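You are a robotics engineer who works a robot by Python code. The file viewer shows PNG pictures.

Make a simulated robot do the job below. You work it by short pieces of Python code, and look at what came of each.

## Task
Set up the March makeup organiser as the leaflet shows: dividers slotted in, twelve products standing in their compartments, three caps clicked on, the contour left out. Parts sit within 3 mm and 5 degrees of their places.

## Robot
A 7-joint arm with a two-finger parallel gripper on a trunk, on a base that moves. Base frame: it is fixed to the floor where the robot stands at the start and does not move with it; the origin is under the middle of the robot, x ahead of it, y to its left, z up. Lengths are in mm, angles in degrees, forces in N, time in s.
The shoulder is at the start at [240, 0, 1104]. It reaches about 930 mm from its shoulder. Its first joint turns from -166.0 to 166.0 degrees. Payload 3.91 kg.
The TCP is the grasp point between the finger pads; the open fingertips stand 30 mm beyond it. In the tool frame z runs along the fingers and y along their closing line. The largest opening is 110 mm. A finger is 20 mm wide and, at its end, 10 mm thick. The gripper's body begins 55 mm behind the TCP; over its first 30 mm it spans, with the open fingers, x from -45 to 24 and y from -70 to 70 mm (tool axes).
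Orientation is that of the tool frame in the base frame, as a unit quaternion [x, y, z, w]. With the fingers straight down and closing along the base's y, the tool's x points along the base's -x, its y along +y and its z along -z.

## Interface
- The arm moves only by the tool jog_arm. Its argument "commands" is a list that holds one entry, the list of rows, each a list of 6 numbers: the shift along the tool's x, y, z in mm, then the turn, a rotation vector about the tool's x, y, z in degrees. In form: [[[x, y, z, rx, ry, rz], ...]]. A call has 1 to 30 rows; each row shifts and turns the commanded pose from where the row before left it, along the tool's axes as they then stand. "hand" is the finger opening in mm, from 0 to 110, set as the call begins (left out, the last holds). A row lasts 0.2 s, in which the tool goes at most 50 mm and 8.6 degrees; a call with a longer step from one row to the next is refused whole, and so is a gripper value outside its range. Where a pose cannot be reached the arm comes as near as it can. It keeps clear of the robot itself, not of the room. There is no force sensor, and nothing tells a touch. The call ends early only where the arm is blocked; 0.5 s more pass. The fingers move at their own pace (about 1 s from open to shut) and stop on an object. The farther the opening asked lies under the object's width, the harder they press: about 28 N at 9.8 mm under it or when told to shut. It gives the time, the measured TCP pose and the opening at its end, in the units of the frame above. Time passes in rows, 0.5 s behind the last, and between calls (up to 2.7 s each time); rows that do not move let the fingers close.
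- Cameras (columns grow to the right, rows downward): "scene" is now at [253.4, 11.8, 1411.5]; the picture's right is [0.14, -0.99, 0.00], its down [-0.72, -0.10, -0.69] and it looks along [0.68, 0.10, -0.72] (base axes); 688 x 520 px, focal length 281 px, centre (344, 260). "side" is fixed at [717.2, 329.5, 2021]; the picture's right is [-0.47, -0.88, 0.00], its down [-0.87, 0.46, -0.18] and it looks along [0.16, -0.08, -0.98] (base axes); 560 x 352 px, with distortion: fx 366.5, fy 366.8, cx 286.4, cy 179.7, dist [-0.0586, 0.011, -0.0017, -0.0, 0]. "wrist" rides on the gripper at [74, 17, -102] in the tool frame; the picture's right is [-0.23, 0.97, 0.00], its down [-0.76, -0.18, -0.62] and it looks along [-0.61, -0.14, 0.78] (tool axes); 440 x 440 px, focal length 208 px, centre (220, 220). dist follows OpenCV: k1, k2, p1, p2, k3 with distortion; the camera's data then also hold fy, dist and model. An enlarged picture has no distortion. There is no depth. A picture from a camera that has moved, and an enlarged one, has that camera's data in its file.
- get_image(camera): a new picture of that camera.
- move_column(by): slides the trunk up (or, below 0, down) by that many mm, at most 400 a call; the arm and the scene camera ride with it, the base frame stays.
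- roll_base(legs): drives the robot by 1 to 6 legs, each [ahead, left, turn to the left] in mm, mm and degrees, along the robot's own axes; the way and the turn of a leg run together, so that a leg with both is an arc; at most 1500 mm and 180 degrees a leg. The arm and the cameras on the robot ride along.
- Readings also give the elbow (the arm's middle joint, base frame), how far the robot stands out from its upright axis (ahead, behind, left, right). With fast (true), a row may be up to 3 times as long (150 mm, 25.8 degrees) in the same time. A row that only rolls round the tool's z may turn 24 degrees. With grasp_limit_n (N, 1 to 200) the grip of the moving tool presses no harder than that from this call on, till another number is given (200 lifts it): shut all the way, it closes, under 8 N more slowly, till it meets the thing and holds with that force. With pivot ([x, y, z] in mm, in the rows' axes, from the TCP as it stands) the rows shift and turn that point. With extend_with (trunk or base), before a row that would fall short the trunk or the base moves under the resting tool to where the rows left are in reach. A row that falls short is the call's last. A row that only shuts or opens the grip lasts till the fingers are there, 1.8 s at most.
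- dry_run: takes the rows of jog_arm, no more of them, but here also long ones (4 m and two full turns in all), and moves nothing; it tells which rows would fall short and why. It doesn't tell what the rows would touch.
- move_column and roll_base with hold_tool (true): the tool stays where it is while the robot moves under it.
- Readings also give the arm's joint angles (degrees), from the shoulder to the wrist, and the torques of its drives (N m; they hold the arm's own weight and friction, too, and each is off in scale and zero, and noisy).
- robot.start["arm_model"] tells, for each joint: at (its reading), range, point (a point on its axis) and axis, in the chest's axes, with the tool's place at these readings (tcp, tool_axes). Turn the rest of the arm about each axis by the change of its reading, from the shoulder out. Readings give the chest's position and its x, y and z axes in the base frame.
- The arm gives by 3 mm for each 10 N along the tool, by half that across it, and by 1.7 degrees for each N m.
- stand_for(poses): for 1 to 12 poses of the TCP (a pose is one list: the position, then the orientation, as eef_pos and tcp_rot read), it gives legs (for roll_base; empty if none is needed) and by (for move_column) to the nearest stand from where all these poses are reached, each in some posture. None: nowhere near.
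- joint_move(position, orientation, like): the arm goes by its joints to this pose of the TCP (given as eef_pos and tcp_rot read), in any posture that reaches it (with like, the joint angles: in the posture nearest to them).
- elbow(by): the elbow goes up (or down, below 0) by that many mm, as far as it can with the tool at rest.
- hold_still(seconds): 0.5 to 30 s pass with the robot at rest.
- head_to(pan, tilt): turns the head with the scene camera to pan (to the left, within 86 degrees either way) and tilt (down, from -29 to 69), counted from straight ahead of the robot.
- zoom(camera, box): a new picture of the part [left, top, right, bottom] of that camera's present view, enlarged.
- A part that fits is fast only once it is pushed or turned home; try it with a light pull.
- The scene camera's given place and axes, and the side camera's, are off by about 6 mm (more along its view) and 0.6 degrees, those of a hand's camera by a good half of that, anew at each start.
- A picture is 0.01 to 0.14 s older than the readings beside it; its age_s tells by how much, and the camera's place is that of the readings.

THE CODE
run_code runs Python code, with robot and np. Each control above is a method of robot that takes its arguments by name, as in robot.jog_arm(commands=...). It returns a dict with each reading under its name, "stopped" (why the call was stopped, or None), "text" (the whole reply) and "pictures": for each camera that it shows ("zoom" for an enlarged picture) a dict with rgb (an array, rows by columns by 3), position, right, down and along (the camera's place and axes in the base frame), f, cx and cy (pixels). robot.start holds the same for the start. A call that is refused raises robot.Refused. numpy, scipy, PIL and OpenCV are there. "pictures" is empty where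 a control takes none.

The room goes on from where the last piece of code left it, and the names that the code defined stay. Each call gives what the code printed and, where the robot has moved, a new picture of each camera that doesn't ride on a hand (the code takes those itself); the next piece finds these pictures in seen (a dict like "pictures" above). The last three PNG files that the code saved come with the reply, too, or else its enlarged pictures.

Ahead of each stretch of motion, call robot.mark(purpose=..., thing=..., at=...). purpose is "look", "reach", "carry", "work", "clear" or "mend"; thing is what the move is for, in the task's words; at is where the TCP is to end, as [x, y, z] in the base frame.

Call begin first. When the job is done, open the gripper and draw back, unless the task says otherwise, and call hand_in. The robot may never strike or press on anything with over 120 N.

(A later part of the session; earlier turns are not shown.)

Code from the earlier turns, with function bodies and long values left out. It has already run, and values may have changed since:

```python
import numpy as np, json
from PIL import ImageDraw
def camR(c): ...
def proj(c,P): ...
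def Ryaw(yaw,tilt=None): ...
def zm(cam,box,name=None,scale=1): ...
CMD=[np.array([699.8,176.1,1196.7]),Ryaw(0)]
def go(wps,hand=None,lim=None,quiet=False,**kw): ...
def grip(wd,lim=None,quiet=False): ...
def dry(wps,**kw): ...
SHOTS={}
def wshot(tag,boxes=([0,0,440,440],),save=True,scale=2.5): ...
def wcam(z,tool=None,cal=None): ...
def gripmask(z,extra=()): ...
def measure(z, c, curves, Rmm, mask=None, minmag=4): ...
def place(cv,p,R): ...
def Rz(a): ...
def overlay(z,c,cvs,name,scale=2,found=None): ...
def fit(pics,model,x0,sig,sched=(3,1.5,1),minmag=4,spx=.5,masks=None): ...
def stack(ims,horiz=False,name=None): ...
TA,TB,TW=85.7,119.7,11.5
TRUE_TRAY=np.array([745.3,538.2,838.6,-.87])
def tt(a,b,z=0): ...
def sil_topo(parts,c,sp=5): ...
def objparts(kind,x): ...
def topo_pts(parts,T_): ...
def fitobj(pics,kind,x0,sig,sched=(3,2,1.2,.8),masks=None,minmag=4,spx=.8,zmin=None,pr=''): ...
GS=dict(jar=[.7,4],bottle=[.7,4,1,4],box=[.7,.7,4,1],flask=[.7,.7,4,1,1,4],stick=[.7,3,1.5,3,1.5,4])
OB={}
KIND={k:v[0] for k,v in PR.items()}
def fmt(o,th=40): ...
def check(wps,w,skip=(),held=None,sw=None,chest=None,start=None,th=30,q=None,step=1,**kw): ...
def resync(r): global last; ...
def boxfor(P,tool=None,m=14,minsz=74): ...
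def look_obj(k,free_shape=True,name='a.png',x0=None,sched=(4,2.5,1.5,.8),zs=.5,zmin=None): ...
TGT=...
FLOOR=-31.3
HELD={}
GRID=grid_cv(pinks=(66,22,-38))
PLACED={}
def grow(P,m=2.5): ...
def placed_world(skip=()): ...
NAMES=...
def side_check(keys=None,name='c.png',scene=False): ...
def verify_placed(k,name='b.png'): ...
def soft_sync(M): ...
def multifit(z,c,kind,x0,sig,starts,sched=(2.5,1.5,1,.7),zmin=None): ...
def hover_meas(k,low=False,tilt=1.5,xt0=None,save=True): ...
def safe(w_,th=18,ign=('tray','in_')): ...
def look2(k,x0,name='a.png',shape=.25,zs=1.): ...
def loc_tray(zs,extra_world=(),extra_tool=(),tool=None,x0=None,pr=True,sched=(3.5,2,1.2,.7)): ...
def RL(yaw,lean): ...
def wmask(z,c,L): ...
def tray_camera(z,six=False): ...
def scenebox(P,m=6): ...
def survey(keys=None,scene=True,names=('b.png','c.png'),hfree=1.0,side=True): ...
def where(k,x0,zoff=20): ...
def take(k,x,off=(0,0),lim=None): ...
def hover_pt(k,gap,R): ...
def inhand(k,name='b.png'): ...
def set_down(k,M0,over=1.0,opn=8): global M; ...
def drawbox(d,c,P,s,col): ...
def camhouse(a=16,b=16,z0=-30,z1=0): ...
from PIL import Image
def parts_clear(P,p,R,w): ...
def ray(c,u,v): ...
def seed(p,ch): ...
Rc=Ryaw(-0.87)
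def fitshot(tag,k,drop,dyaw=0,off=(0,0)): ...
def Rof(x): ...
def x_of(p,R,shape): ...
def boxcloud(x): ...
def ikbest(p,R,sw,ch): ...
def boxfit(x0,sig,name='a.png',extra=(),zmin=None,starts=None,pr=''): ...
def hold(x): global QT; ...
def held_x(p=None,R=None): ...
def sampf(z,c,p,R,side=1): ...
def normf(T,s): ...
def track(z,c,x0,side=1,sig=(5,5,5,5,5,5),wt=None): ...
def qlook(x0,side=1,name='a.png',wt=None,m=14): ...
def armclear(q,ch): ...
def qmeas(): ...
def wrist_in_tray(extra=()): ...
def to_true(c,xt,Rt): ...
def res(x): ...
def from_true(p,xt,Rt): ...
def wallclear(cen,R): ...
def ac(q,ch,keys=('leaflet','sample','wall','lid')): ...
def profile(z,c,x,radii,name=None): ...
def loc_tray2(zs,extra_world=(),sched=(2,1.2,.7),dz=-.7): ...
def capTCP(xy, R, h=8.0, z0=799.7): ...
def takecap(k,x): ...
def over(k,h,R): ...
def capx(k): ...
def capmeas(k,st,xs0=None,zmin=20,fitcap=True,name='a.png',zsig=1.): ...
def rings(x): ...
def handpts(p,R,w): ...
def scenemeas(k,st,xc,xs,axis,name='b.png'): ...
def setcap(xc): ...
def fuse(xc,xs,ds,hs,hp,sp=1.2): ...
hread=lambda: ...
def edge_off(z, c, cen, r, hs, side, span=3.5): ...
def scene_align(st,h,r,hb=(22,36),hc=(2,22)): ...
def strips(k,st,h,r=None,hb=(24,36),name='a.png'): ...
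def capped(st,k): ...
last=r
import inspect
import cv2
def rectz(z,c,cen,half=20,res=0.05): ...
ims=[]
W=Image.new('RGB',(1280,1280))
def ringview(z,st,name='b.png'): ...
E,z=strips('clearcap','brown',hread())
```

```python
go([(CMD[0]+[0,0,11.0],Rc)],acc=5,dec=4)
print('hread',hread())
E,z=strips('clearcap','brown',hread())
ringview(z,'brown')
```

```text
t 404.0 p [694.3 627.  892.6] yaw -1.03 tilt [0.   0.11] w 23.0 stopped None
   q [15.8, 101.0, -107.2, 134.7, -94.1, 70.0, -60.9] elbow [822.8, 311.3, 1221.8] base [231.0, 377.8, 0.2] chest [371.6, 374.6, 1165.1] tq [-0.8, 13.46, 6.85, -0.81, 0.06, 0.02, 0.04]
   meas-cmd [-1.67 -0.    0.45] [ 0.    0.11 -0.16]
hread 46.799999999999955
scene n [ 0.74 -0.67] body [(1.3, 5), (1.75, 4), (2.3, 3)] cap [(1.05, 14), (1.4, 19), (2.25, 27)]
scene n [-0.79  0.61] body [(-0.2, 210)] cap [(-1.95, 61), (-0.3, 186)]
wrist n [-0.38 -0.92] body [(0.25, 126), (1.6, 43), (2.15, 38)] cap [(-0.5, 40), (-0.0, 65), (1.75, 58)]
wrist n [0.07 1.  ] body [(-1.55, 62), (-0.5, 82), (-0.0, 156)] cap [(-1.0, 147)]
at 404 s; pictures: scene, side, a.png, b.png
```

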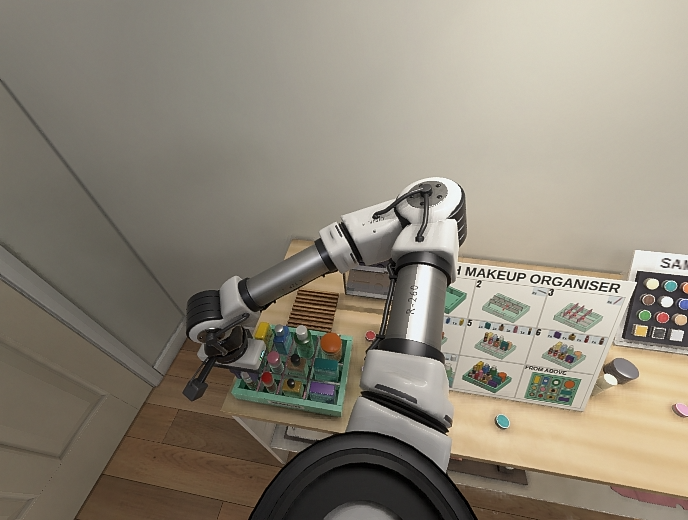

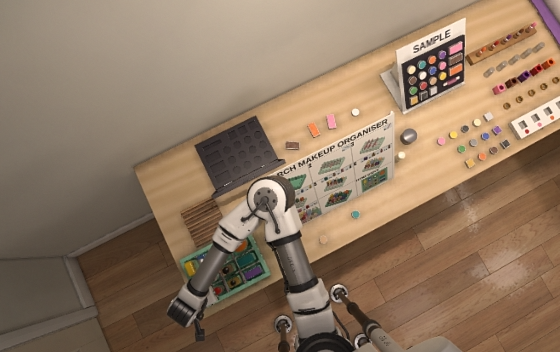

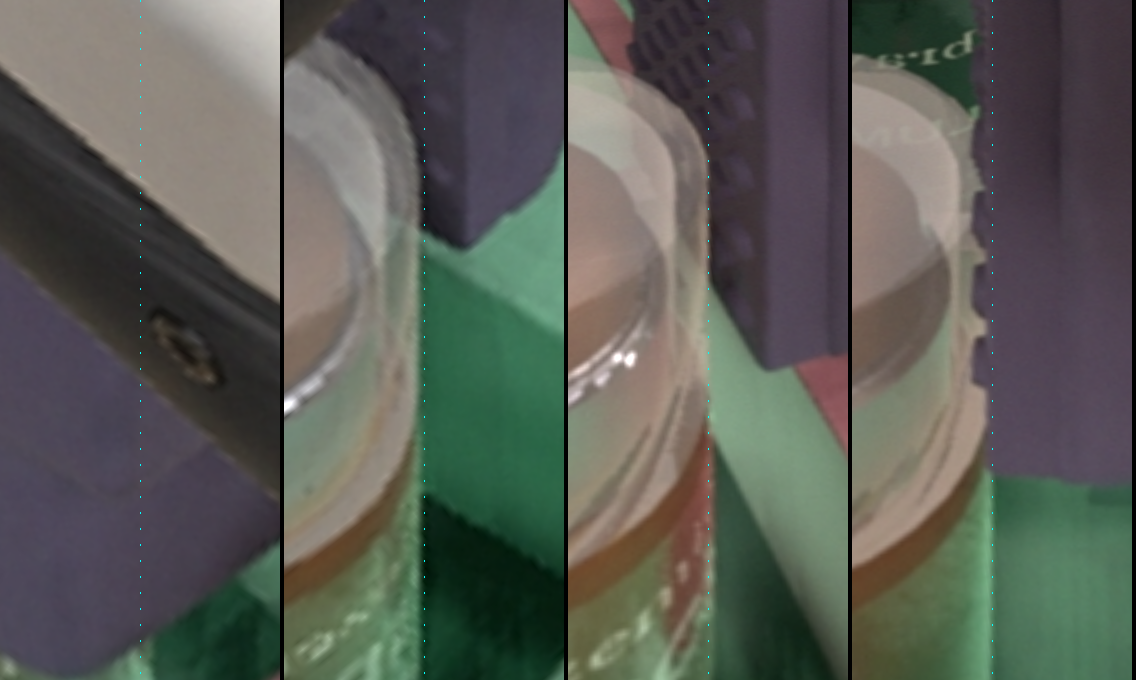

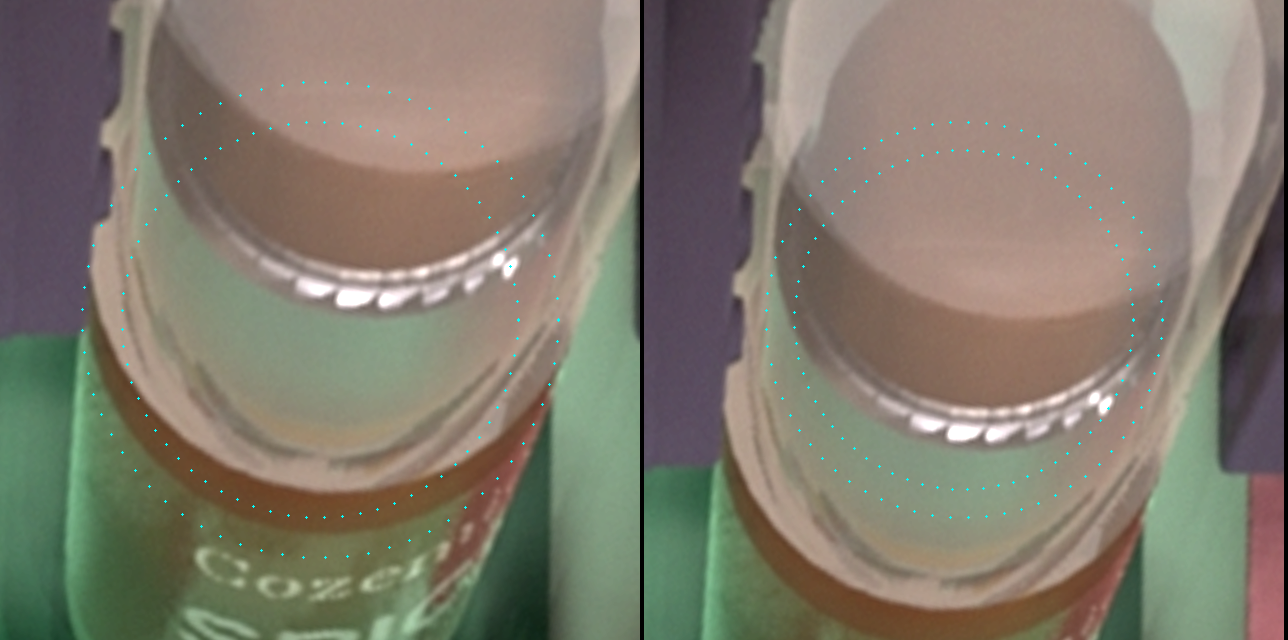

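```python
robot.mark(purpose='carry',thing=NAMES['brown'],at=[float(v) for v in CMD[0]+[0,0,-6.5]])
go([(CMD[0]+[0,0,-6.5],Rc)],acc=5,dec=3)
print('hread',hread())
pend=np.array([745,190,1015.])
robot.mark(purpose='clear',thing=NAMES['clearcap'],at=[float(v) for v in pend])
grip(31)
capped('brown','clearcap');HELD.clear()
wp=[(CMD[0]+[0,0,85],Rc,40),([775,470,1015],Ryaw(-14),60),([770,280,1015],Ryaw(-28),50),(pend,Ryaw(-34))]
kw=dict(acc=12,dec=10)
check(wp,31,**kw);dry(wp,**kw)
z=wshot('final_brown')
```

```text
t 404.9 p [694.6 626.5 885.9] yaw -0.92 tilt [0.   0.11] w 23.0 stopped None
   q [15.6, 100.5, -108.1, 134.5, -95.1, 69.7, -60.7] elbow [824.6, 313.9, 1215.7] base [231.0, 377.8, 0.2] chest [371.6, 374.6, 1165.2] tq [-1.16, 12.15, 6.49, -0.42, -0.05, -0.19, 0.03]
   meas-cmd [-1.37 -0.5   0.25] [ 0.    0.11 -0.05]
hread 40.09999999999991
t 405.6 p [694.6 626.5 885.9] yaw -0.92 tilt [0.   0.11] w 30.9 stopped None
   q [15.6, 100.5, -108.1, 134.5, -95.1, 69.7, -60.7] elbow [824.6, 313.9, 1215.7] base [231.0, 377.8, 0.2] chest [371.6, 374.6, 1165.2] tq [-0.1, 13.46, 6.15, -0.45, 0.02, -0.1, 0.01]
   meas-cmd [-1.37 -0.5   0.25] [ 0.    0.11 -0.05]
16 rows; sw 17 ikerr 0.0 qmin [  15.  101. -107.  134.  -94.   70. -115.] qmax [104. 109. -86. 141. -74.  78. -61.] {'hand-in_brown': 3, 'hand-in_red': 6, 'hand-in_cheek': 22, 'hand-tray': 23, 'hand-in_masc': 24}
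16 rows
every row is in reach
at 406 s; pictures: scene, side, a.png
```

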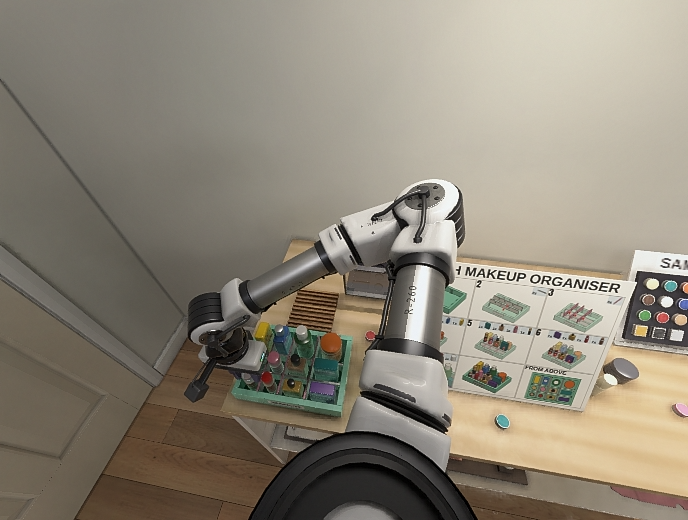

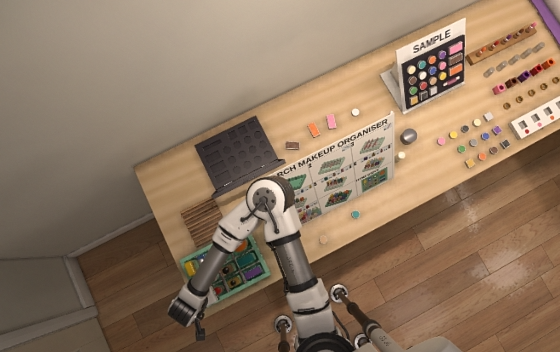

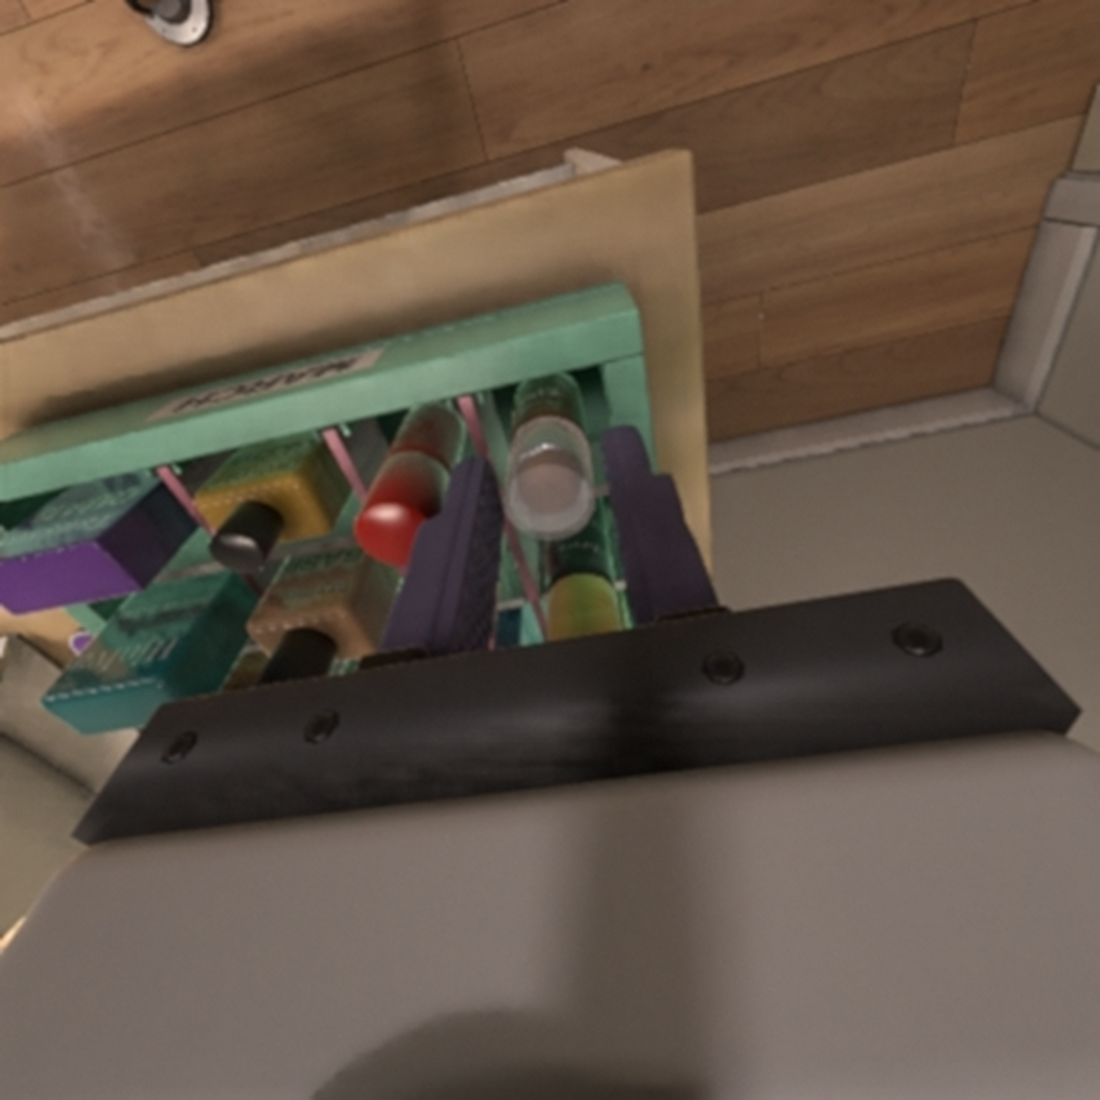

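```python
wp1=[(CMD[0]+[0,0,85],Rc,40),([765,490,1015],Ryaw(-12))]
check(wp1,31,**kw)
go(wp1,**kw)
zf=wshot('final_over',[[0,0,440,440]])[0]
c=wcam(zf,CMD)
print(proj(c,np.array([tt(a,b,z) for a in(TA,-TA) for b in(TB,-TB) for z in(0,)])))
print(proj(c,np.vstack(objparts('box',PLACED['quad']))))
```

```text
10 rows; sw 17 ikerr 0.0 qmin [  15.  101. -108.  134.  -94.   70.  -80.] qmax [ 50. 109. -86. 139. -74.  78. -61.] {'hand-in_brown': 3, 'hand-in_red': 6, 'hand-in_cheek': 22, 'hand-tray': 23, 'hand-in_masc': 24}
t 408.1 p [ 762.6  488.8 1015.2] yaw -12.05 tilt [ 0.22 -0.14] w 30.9 stopped None
   q [50.8, 108.7, -85.7, 139.3, -74.6, 78.5, -80.0] elbow [716.2, 133.3, 1282.0] base [231.0, 377.8, 0.2] chest [371.5, 374.7, 1165.2] tq [-0.59, 11.61, 5.82, -2.46, -0.02, -0.06, 0.08]
   meas-cmd [-2.4 -1.2  0.2] [ 0.22 -0.14 -0.05]
[[363.54 122.89]
 [194.3  191.33]
 [360.4  -93.13]
 [117.3   64.12]]
[[190.32  79.5 ]
 [191.05  78.72]
 [191.34  77.55]
 [191.09  76.32]
 [190.08  79.3 ]
 [190.72  78.63]
 [190.97  77.6 ]
 [190.75  76.53]
 [189.64  78.56]
 [190.01  78.17]
 [190.15  77.58]
 [190.02  76.96]
 [189.12  77.48]
 [189.12  77.48]
 [189.12  77.48]
 [189.12  77.48]
 [195.03  75.29]
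 [195.66  74.64]
 [195.91  73.65]
 [195.71  72.61]
 [195.    74.98]
 [195.54  74.42]
 [195.76  73.56]
 [195.59  72.66]
 [194.76  74.26]
 [195.07  73.93]
 [195.2   73.44]
 [195.1   72.93]
 [194.39  73.32]
 [194.39  73.32]
 [194.39  73.32]
 [194.39  73.32]
 [151.1  101.49]
 [150.17 101.66]
 [149.18 101.27]
 [148.41 100.41]
 [150.71 101.4 ]
 [149.9  101.55]
 [149.04 101.2 ]
 [148.36 100.45]
 [150.11 100.79]
 [149.65 100.88]
 [149.15 100.68]
 [148.76 100.25]
 [149.48  99.85]
 [149.48  99.85]
 [149.48  99.85]
 [149.48  99.85]
 [161.82  93.98]
 [161.04  94.13]
 [160.22  93.79]
 [159.59  93.05]
 [161.87  93.64]
 [161.2   93.77]
 [160.48  93.48]
 [159.94  92.84]
 [161.67  92.94]
 [161.28  93.01]
 [160.87  92.84]
 [160.56  92.48]
 [161.27  92.07]
 [161.27  92.07]
 [161.27  92.07]
 [161.27  92.07]
 [179.07  54.29]
 [180.12  54.06]
 [181.2   54.57]
 [181.98  55.64]
 [179.06  54.61]
 [179.98  54.42]
 [180.92  54.86]
 [181.6   55.79]
 [179.35  55.53]
 [179.88  55.42]
 [180.42  55.67]
 [180.81  56.21]
 [179.86  56.76]
 [179.86  56.76]
 [179.86  56.76]
 [179.86  56.76]
 [186.    54.27]
 [186.87  54.09]
 [187.76  54.5 ]
 [188.39  55.39]
 [186.22  54.54]
 [186.97  54.38]
 [187.74  54.74]
 [188.28  55.51]
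 [186.62  55.28]
 [187.05  55.19]
 [187.49  55.4 ]
 [187.8   55.84]
 [187.08  56.28]
 [187.08  56.28]
 [187.08  56.28]
 [187.08  56.28]
 [138.16  79.02]
 [137.52  79.8 ]
 [137.39  80.96]
 [137.8   82.17]
 [138.03  79.41]
 [137.47  80.08]
 [137.36  81.09]
 [137.72  82.14]
 [138.27  80.29]
 [137.95  80.67]
 [137.89  81.26]
 [138.09  81.86]
 [138.82  81.4 ]
 [138.82  81.4 ]
 [138.82  81.4 ]
 [138.82  81.4 ]
 [151.58  74.89]
 [151.03  75.54]
 [150.88  76.52]
 [151.19  77.54]
 [151.92  75.06]
 [151.44  75.63]
 [151.31  76.48]
 [151.58  77.36]
 [152.43  75.69]
 [152.16  76.02]
 [152.09  76.5 ]
 [152.24  77.  ]
 [152.97  76.58]
 [152.97  76.58]
 [152.97  76.58]
 [152.97  76.58]]
at 408 s; pictures: scene, side, a.png
```

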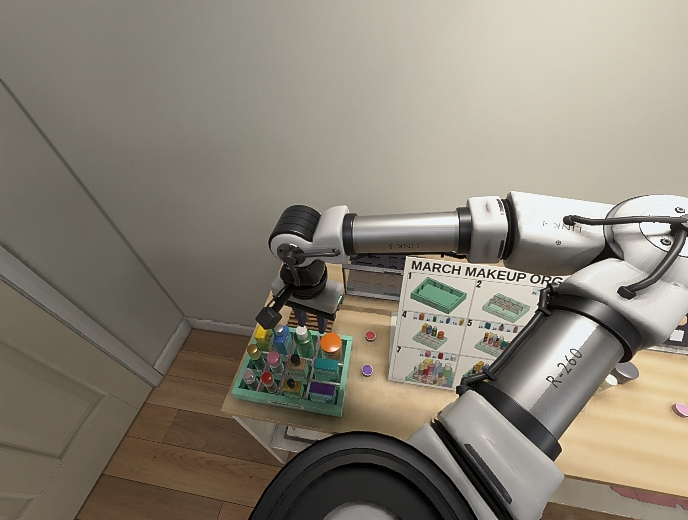

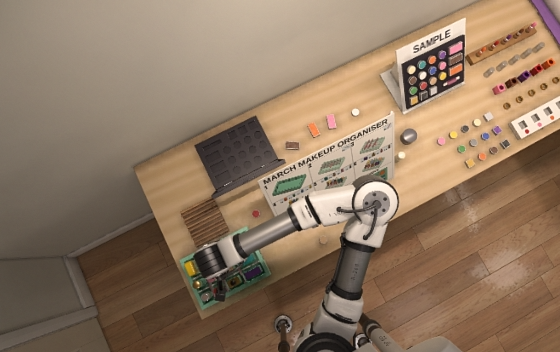

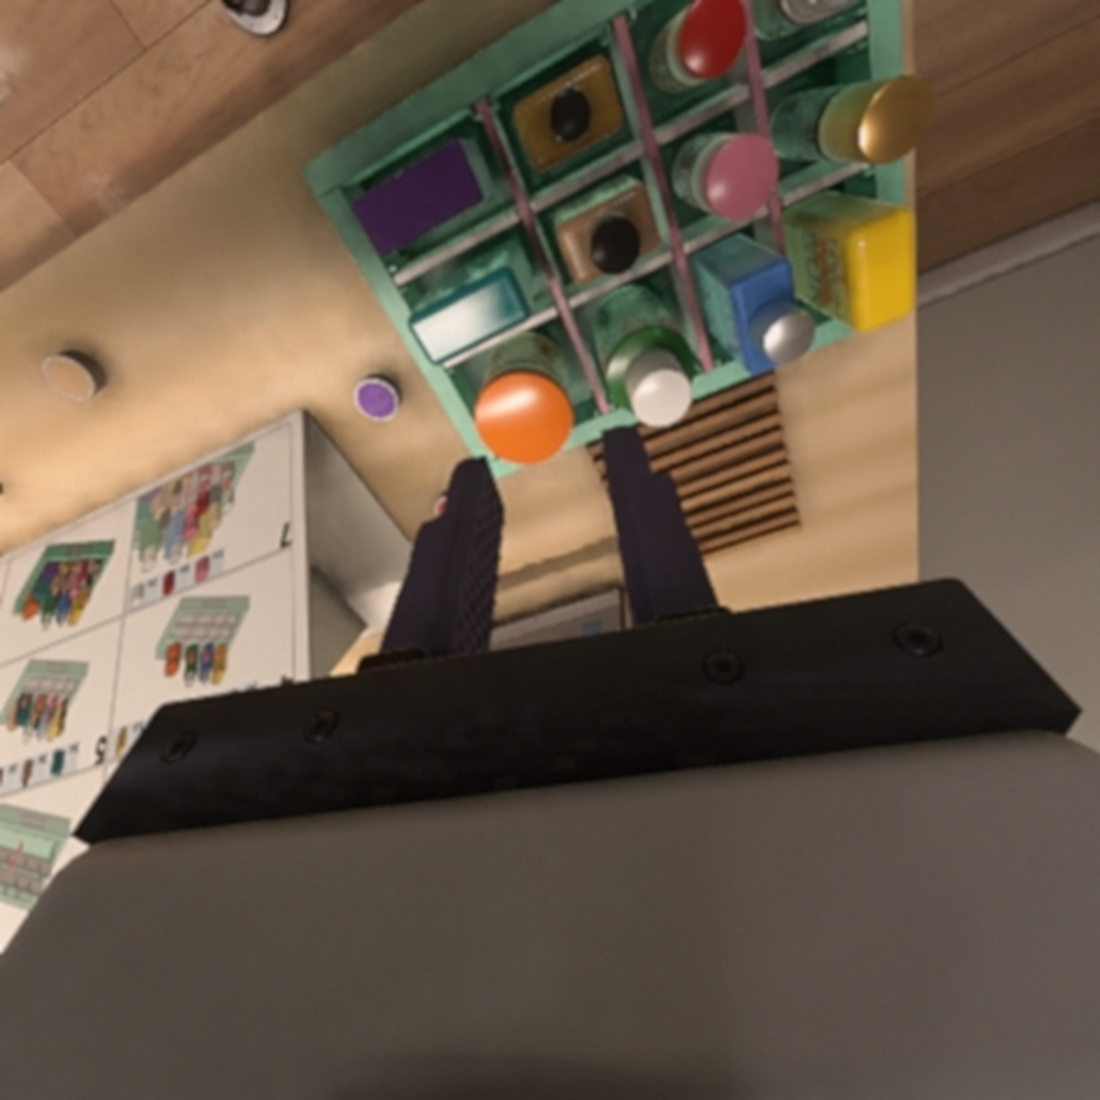

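```python
print(TGT)
zs_=wshot('final_zoom',[[110,0,250,140],[220,0,380,160],[150,80,290,220]],save=False)
for z,n in zip(zs_,'abc'):
    Image.fromarray(np.clip(z['rgb']*1.4,0,255).astype(np.uint8)).resize((1100,1100),Image.LANCZOS).save(n+'.png')
```

```text
{'orange': (44, -74, 0), 'green': (44, -8, 0), 'blue': (44, 44, -90), 'sun': (44, 88, -90), 'teal': (-10, -74, 0), 'base': (-10, -8, 0), 'cheek': (-10, 44, 0), 'masc': (-10, 88, 0), 'quad': (-54, -74, 0), 'glow': (-54, -8, 0), 'red': (-54, 44, 0), 'brown': (-54, 88, 0)}
at 408 s; pictures: a.png, b.png, c.png
```

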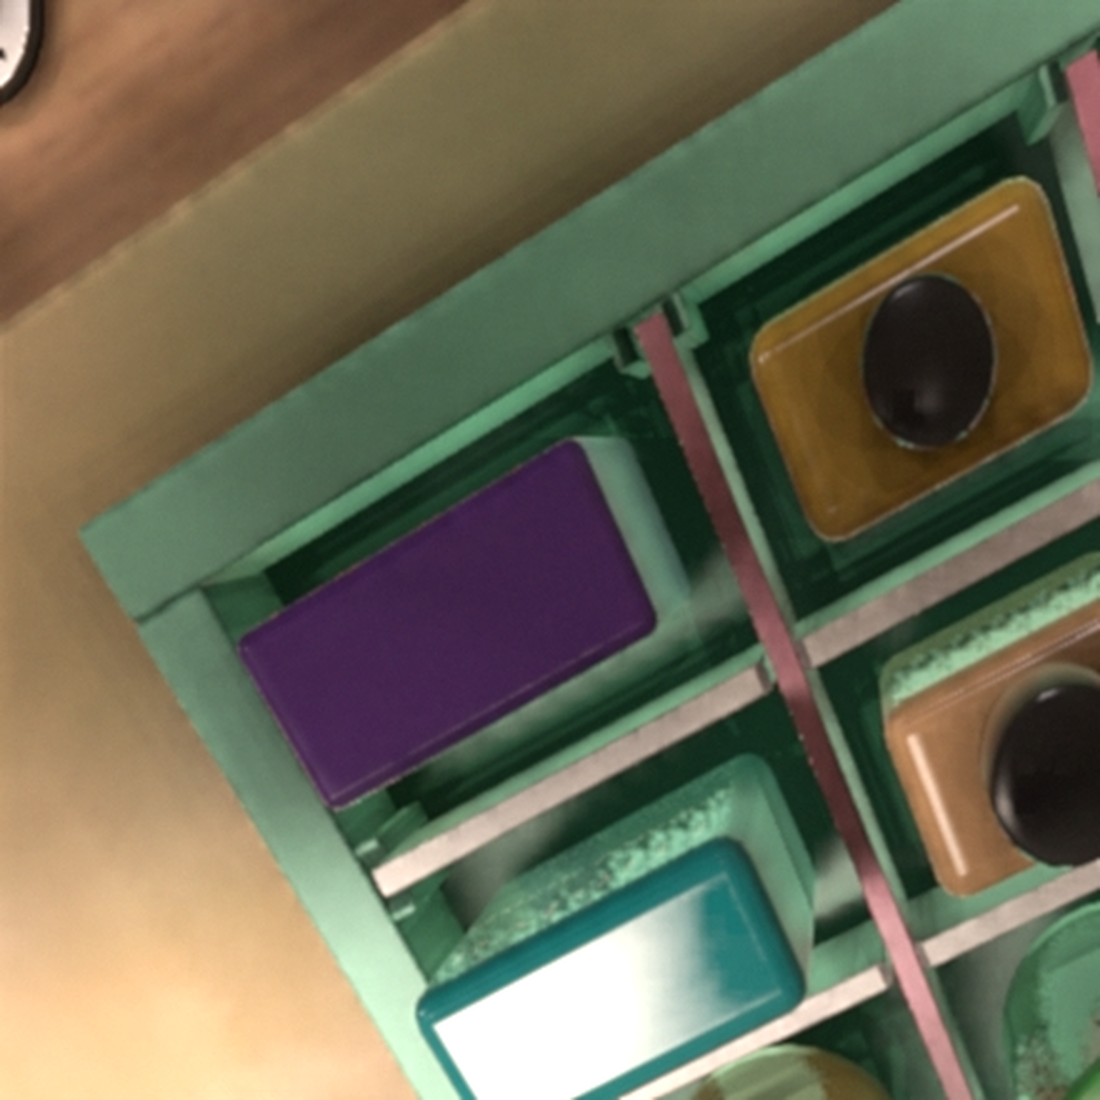

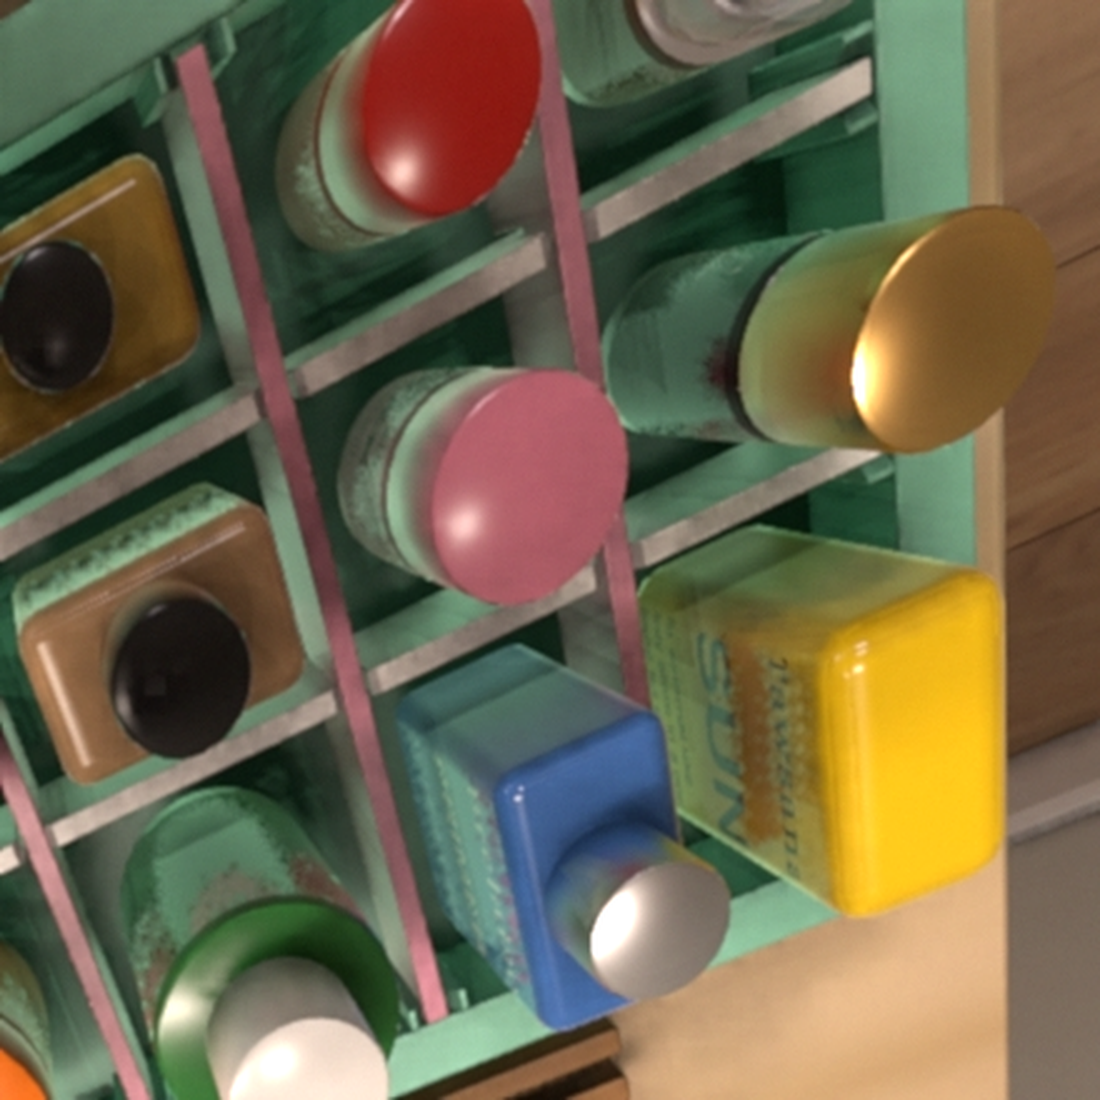

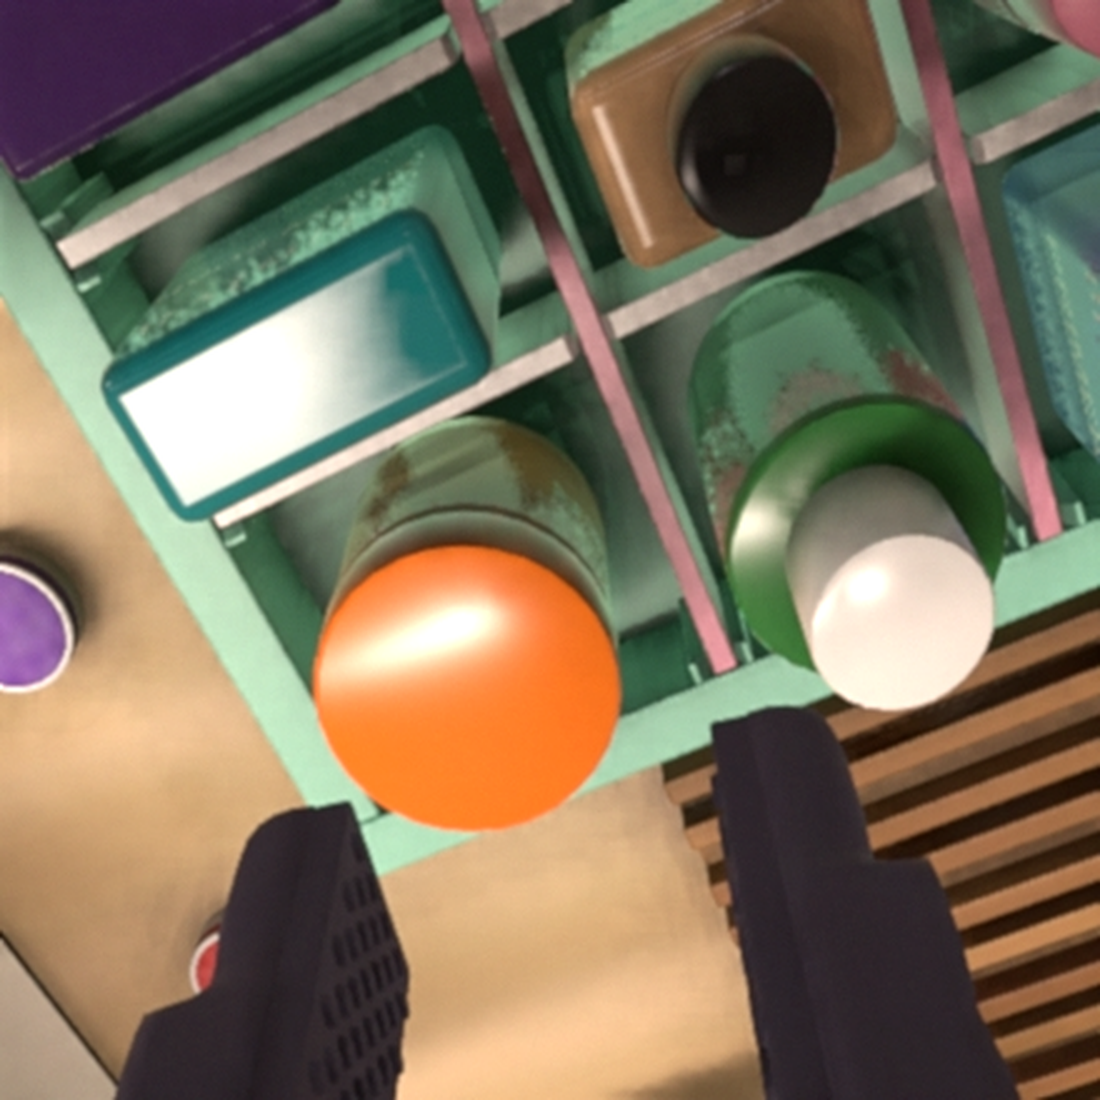

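```python
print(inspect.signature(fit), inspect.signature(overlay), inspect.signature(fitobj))
zA=wshot('final_big',[[110,0,380,270]],save=False)[0]
cA=wcam(zA,(np.array(last['eef_pos']),CMD[1]))
def refine(z,c,tool=True):
    m=wmask(z,c,placed_world())
    if tool:
        try: m=m&gripmask(z,[]) if m.dtype==bool else np.minimum(m,gripmask(z,[]))
        except Exception as e: print('gm',e)
    x,i=fit([(z,c)],lambda x,c:place(GRID,x[:3],Rz(x[3])),np.r_[TRUE_TRAY],[3,3,2,.5],(2.5,1.5,1,.6),masks=[m])
    print(z['cam'],'tray',x,i['n'],'%.2f'%i['med']);R=Rz(TRUE_TRAY[3]-x[3]);d=dict(c);d['position']=R@(c['position']-x[:3])+TRUE_TRAY[:3];d['right'],d['down'],d['along']=(R@camR(c)).T;return d
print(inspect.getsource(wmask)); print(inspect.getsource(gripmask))
cA2=refine(zA,cA,tool=False)
def nominal(k):
    x=PLACED[k].copy();x[:3]=tt(TGT[k][0],TGT[k][1],FLOOR);x[4:6]=0
    if KIND[k] in('box','flask'): x[3]=TRUE_TRAY[3]+TGT[k][2]+180*round((x[3]-TRUE_TRAY[3]-TGT[k][2])/180)
    return x
def sil(kind,x,c): return topo_pts(objparts(kind,x),sil_topo(objparts(kind,x),c))[0]
G=place(GRID,TRUE_TRAY[:3],Rz(TRUE_TRAY[3]))
overlay(zA,cA2,[G[0]]+[sil(KIND[k],nominal(k),cA2) for k in TGT],'a.png',3.2)
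```

```text
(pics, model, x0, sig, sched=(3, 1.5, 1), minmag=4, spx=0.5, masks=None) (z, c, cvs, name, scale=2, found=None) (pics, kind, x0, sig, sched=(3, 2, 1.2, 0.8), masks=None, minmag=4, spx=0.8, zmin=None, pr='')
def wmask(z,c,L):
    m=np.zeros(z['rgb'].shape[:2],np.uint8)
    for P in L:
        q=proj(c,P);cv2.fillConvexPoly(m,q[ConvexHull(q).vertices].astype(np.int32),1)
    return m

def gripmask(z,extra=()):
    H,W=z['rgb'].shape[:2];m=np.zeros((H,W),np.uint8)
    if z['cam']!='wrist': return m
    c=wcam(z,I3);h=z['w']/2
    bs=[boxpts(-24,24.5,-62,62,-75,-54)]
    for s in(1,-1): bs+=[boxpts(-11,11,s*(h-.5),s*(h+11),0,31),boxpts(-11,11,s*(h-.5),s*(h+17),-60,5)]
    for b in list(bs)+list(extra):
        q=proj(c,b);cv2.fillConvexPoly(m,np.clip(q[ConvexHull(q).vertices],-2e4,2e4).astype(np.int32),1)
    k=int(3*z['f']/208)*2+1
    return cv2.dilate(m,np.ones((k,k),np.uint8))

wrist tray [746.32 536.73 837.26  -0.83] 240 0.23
at 408 s; pictures: a.png
```

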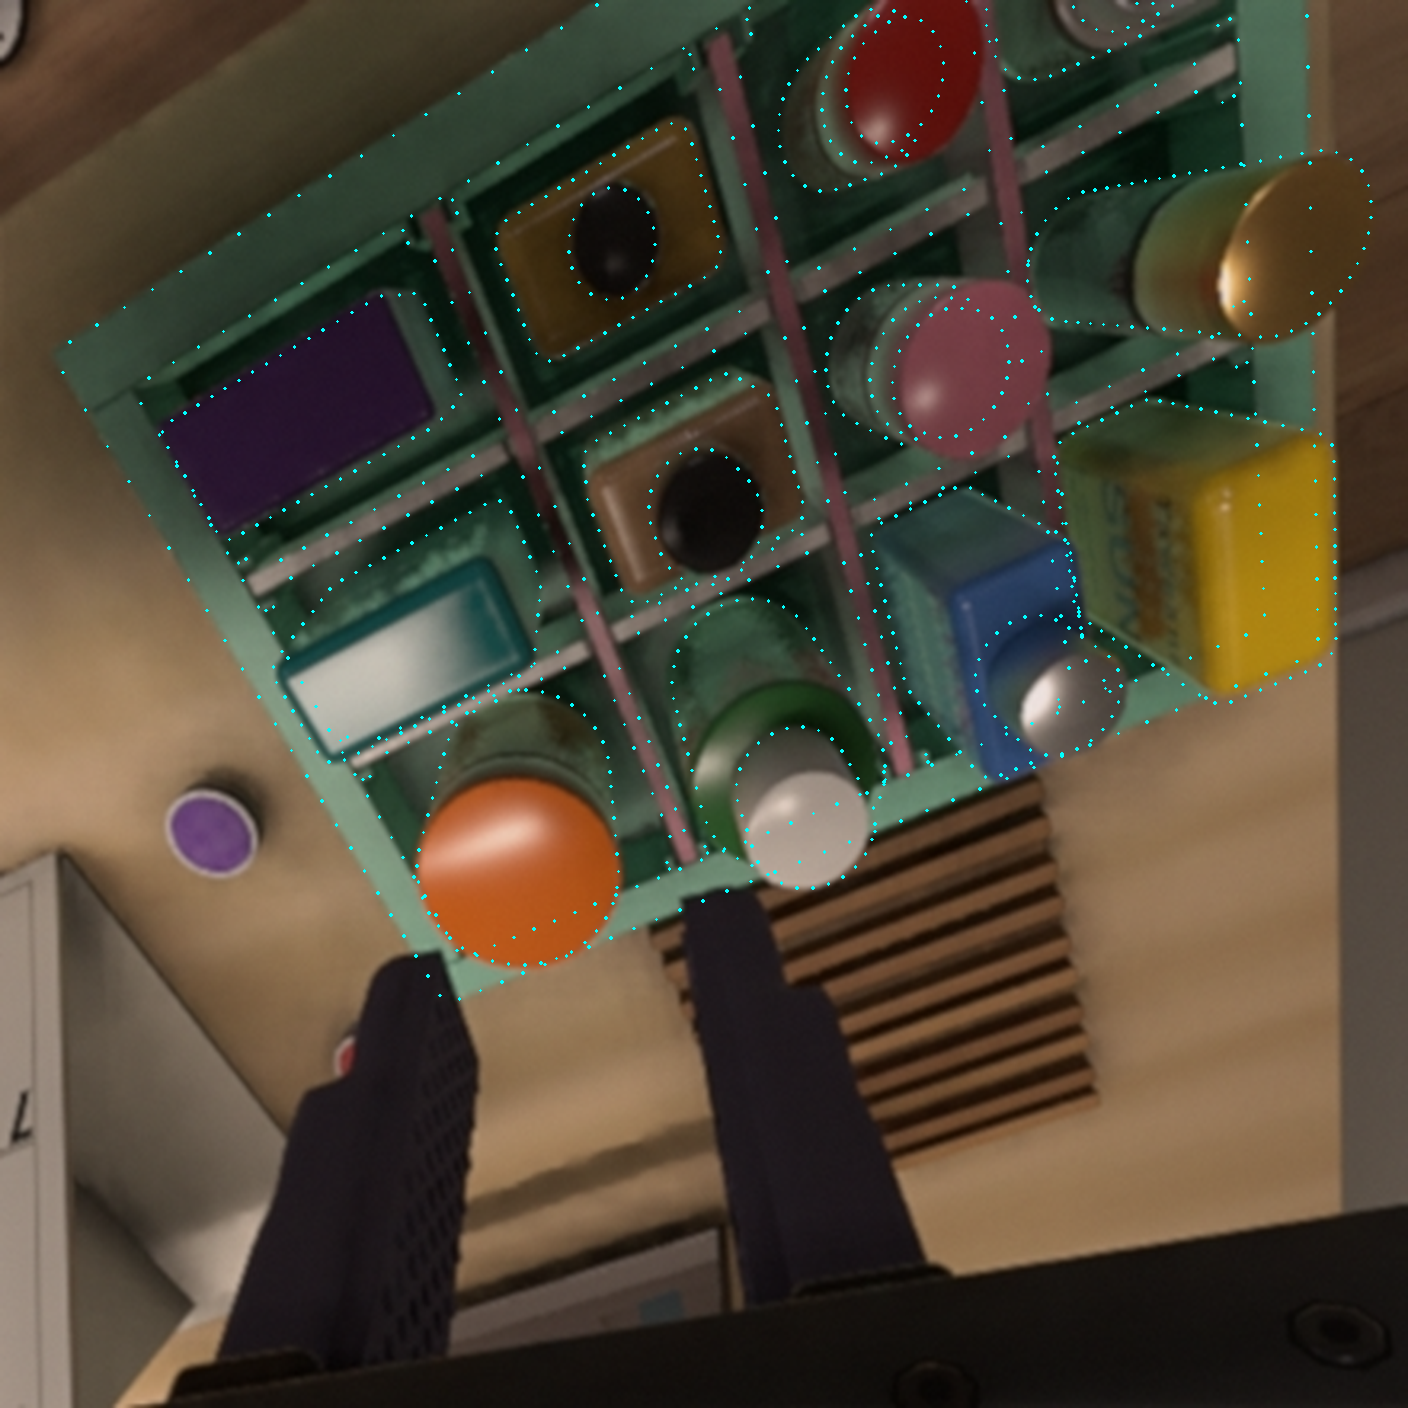

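```python
Es=zm('scene',scenebox(np.array([tt(a,b,z) for a in(TA,-TA) for b in(TB,-TB) for z in(0,60)])));cS=tray_camera(Es)
pics=[(zA,cA2),(Es,cS)]
def allparts(j):
    P=objparts(KIND[j],PLACED[j])
    cap={'cheek':'pinkcap','red':'redcap','brown':'clearcap'}.get(j)
    if cap and cap in OB:
        x=OB[cap].copy();x[:3]=PLACED[j][:3]+[0,0,39.5];x[3:6]=0;P=P+objparts('jar',x)
    return P
print([k for k in OB])
FIN={}
for k in TGT:
    kind=KIND[k];x0=nominal(k)
    if kind=='stick':
        cap={'cheek':'pinkcap','red':'redcap','brown':'clearcap'}[k];kind='jar';x0=np.r_[x0[:6],OB[cap][6],39.7+OB[cap][7]]
    ms=[]
    for z,c in pics:
        d0=np.linalg.norm((x0[:3]-c['position'])[:2])
        m=wmask(z,c,[grow(p,1.2) for j in PLACED if j!=k and np.linalg.norm((PLACED[j][:3]-c['position'])[:2])<d0 for p in allparts(j)]);ms.append(np.maximum(m,gripmask(z)))
    best=[]
    for d in((0,0),(2.5,0),(-2.5,0),(0,2.5),(0,-2.5)):
        x1=x0.copy();x1[:2]+=d
        y=fitobj(pics,kind,x1,[3,3,1,2 if kind in('box','flask') else 0,0,0]+[0]*len(GS[kind]),sched=(2,1.3,.9),pr=None,zmin=TRUE_TRAY[2]+1,masks=ms);sc=0
        for (z,c),m in zip(pics,ms):
            parts=objparts(kind,y);cv=topo_pts(parts,sil_topo(parts,c));cv=cv+(cv[0][:,2]>TRUE_TRAY[2]+1,)
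            i,uv,n=measure(z,c,cv,.9,m);r=((proj(c,cv[0][i])-uv)*n).sum(1);sc+=np.exp(-.5*(r/.6)**2).sum()
        best.append((sc,y))
    sc,y=max(best,key=lambda t:t[0]);FIN[k]=(kind,y);e=Rz(TRUE_TRAY[3]).T@(y[:3]-x0[:3])
    print('   %-7s off by (%.1f, %.1f, %.1f) mm, %.1f deg'%(k,e[0],e[1],e[2],y[3]-x0[3]),[round(b[0]) for b in best])
for (z,c),n in zip(pics,('a.png','b.png')):
    cvs=[sil(kind,y,c) for kind,y in FIN.values()];overlay(z,c,[P[P[:,2]>TRUE_TRAY[2]] for P in cvs],n,3 if z['cam']=='wrist' else 1.8)
```

```text
scene tray [744.7  537.81 839.96  -0.9 ] 202 0.39
['orange', 'green', 'blue', 'sun', 'teal', 'base', 'cheek', 'masc', 'quad', 'glow', 'red', 'brown', 'pinkcap', 'redcap', 'clearcap']
   orange  off by (1.0, -0.3, 0.5) mm, 0.0 deg [46, 47, 50, 46, 45]
   green   off by (-0.2, -1.3, -0.3) mm, 0.0 deg [65, 68, 64, 17, 68]
   blue    off by (2.0, 1.3, -0.1) mm, 0.5 deg [58, 54, 55, 55, 43]
   sun     off by (-0.6, -0.3, 0.1) mm, 1.7 deg [29, 17, 28, 12, 18]
   teal    off by (0.2, 0.2, 0.2) mm, 1.1 deg [52, 50, 38, 26, 27]
   base    off by (-1.3, 0.4, -0.1) mm, -0.2 deg [67, 32, 73, 40, 19]
   cheek   off by (0.0, 1.3, 0.4) mm, 0.0 deg [31, 15, 31, 32, 18]
   masc    off by (0.8, -0.4, 1.0) mm, 0.0 deg [35, 34, 6, 19, 36]
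   quad    off by (-1.0, -0.5, 0.6) mm, 0.2 deg [61, 36, 63, 45, 64]
   glow    off by (-0.4, 0.5, 1.5) mm, 0.2 deg [71, 33, 69, 70, 71]
   red     off by (0.4, 0.4, 0.3) mm, 0.0 deg [29, 27, 30, 30, 28]
   brown   off by (0.2, -0.7, 0.2) mm, 0.0 deg [19, 14, 6, 12, 17]
at 408 s; pictures: a.png, b.png
```

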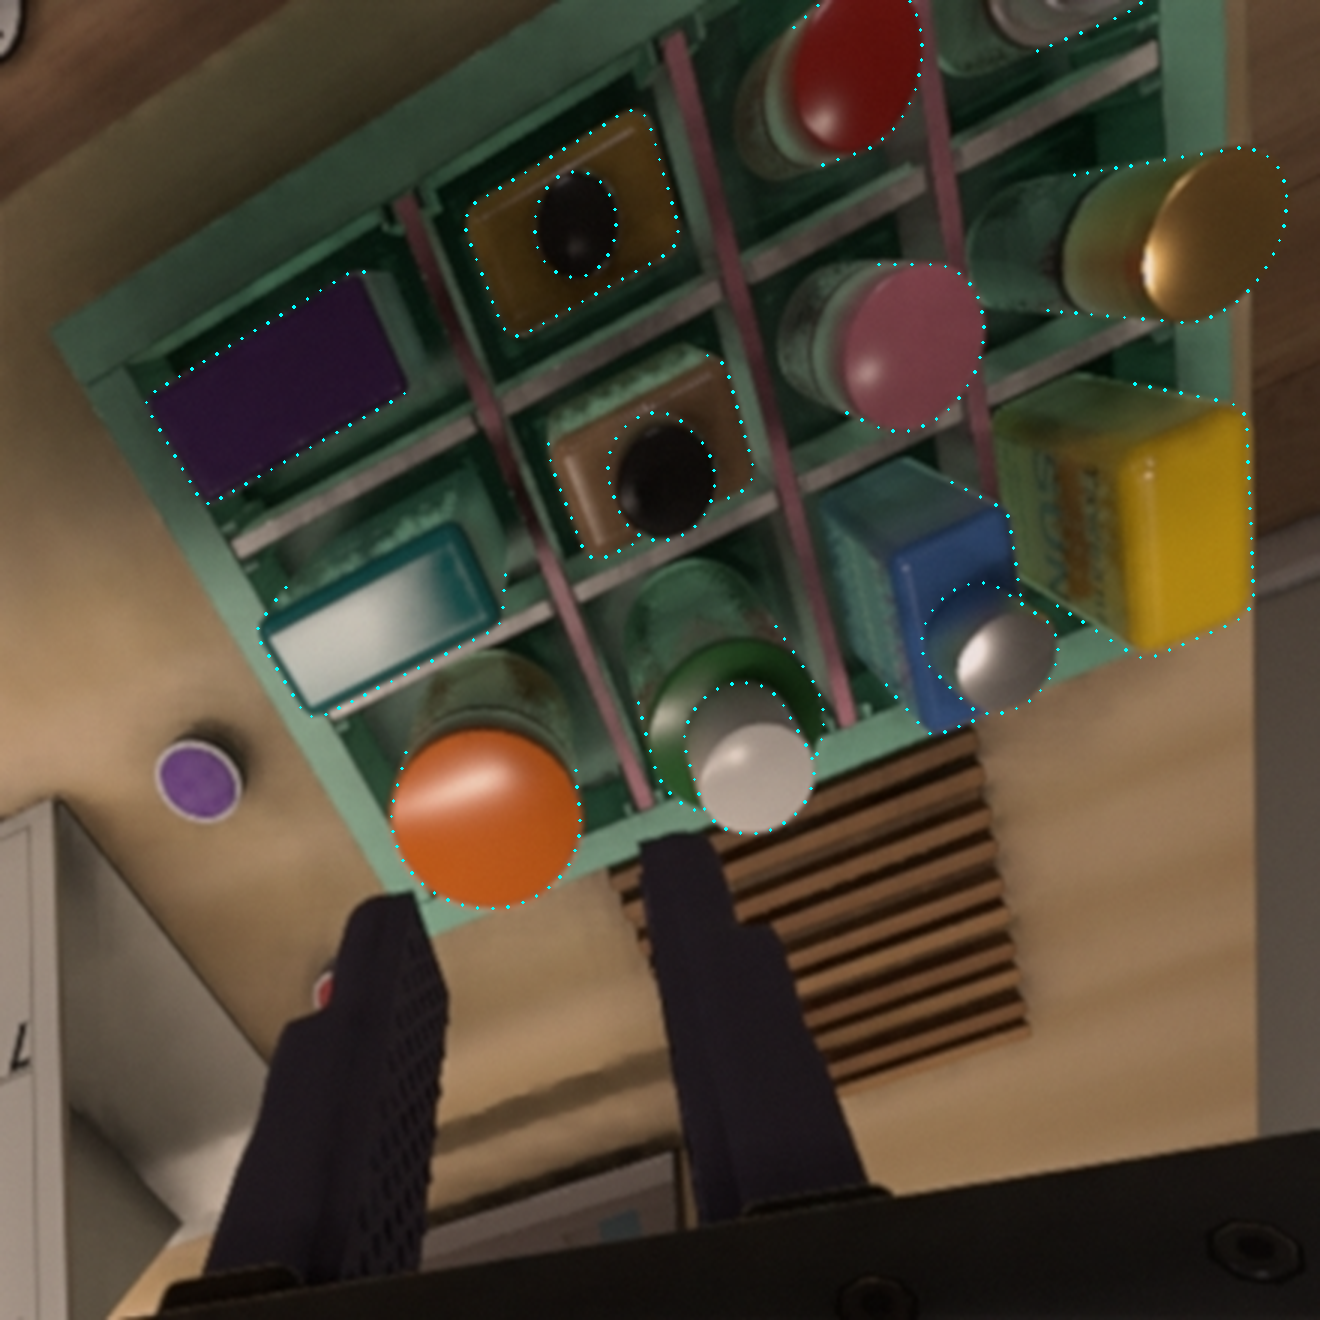

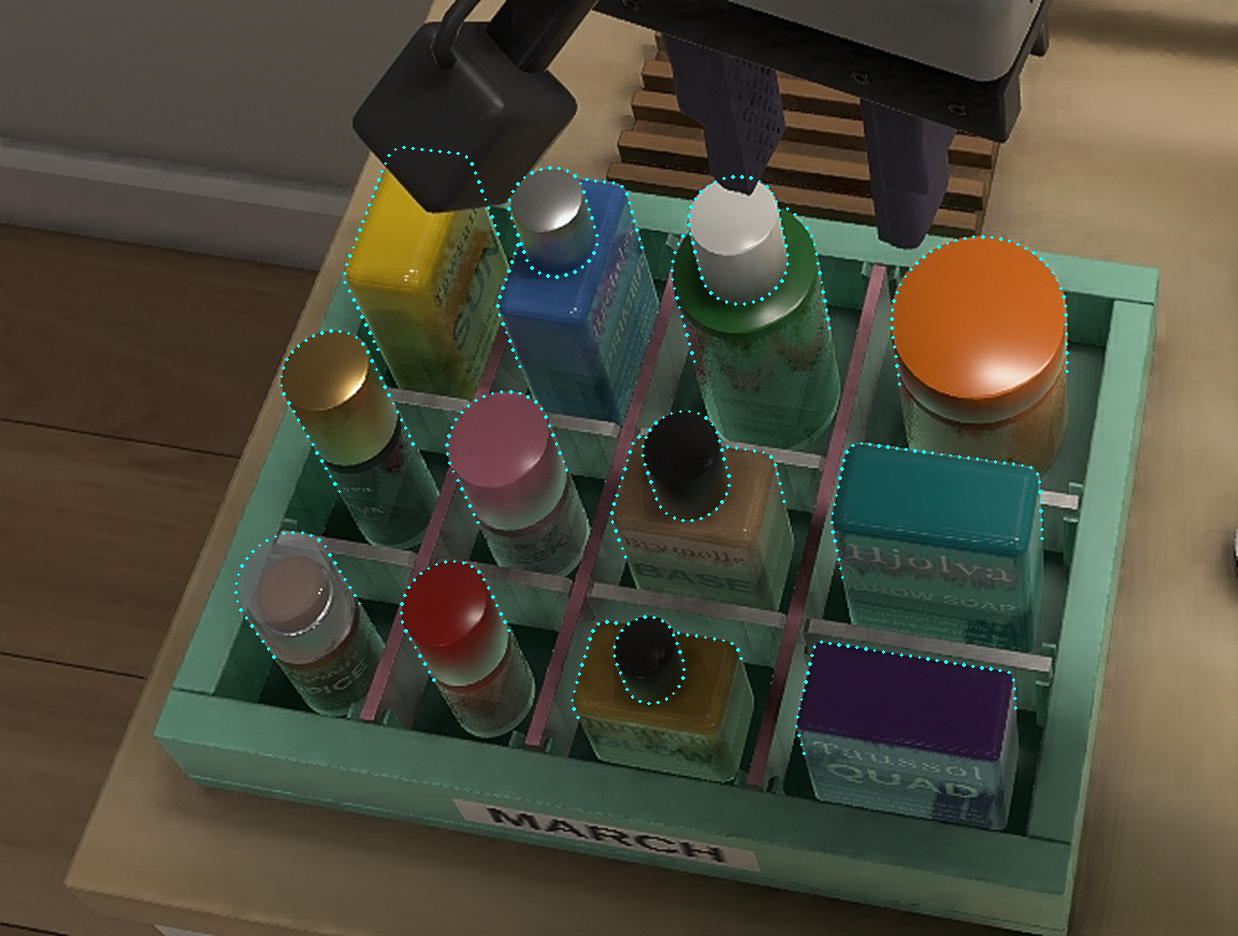

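```python
pend=np.array([690,60,1040.])
wp2=[([770,290,1020],Ryaw(-28),60),(pend,Ryaw(-40))]
check(wp2,80,th=60,**kw);dry(wp2,**kw)
```

```text
14 rows; sw 16 ikerr 0.0 qmin [  51.  109.  -87.  126.  -75.   79. -135.] qmax [120. 110. -84. 142. -72.  81. -81.] {'hand-leaflet': 54}
14 rows
every row is in reach
at 408 s; pictures: scene, side
```

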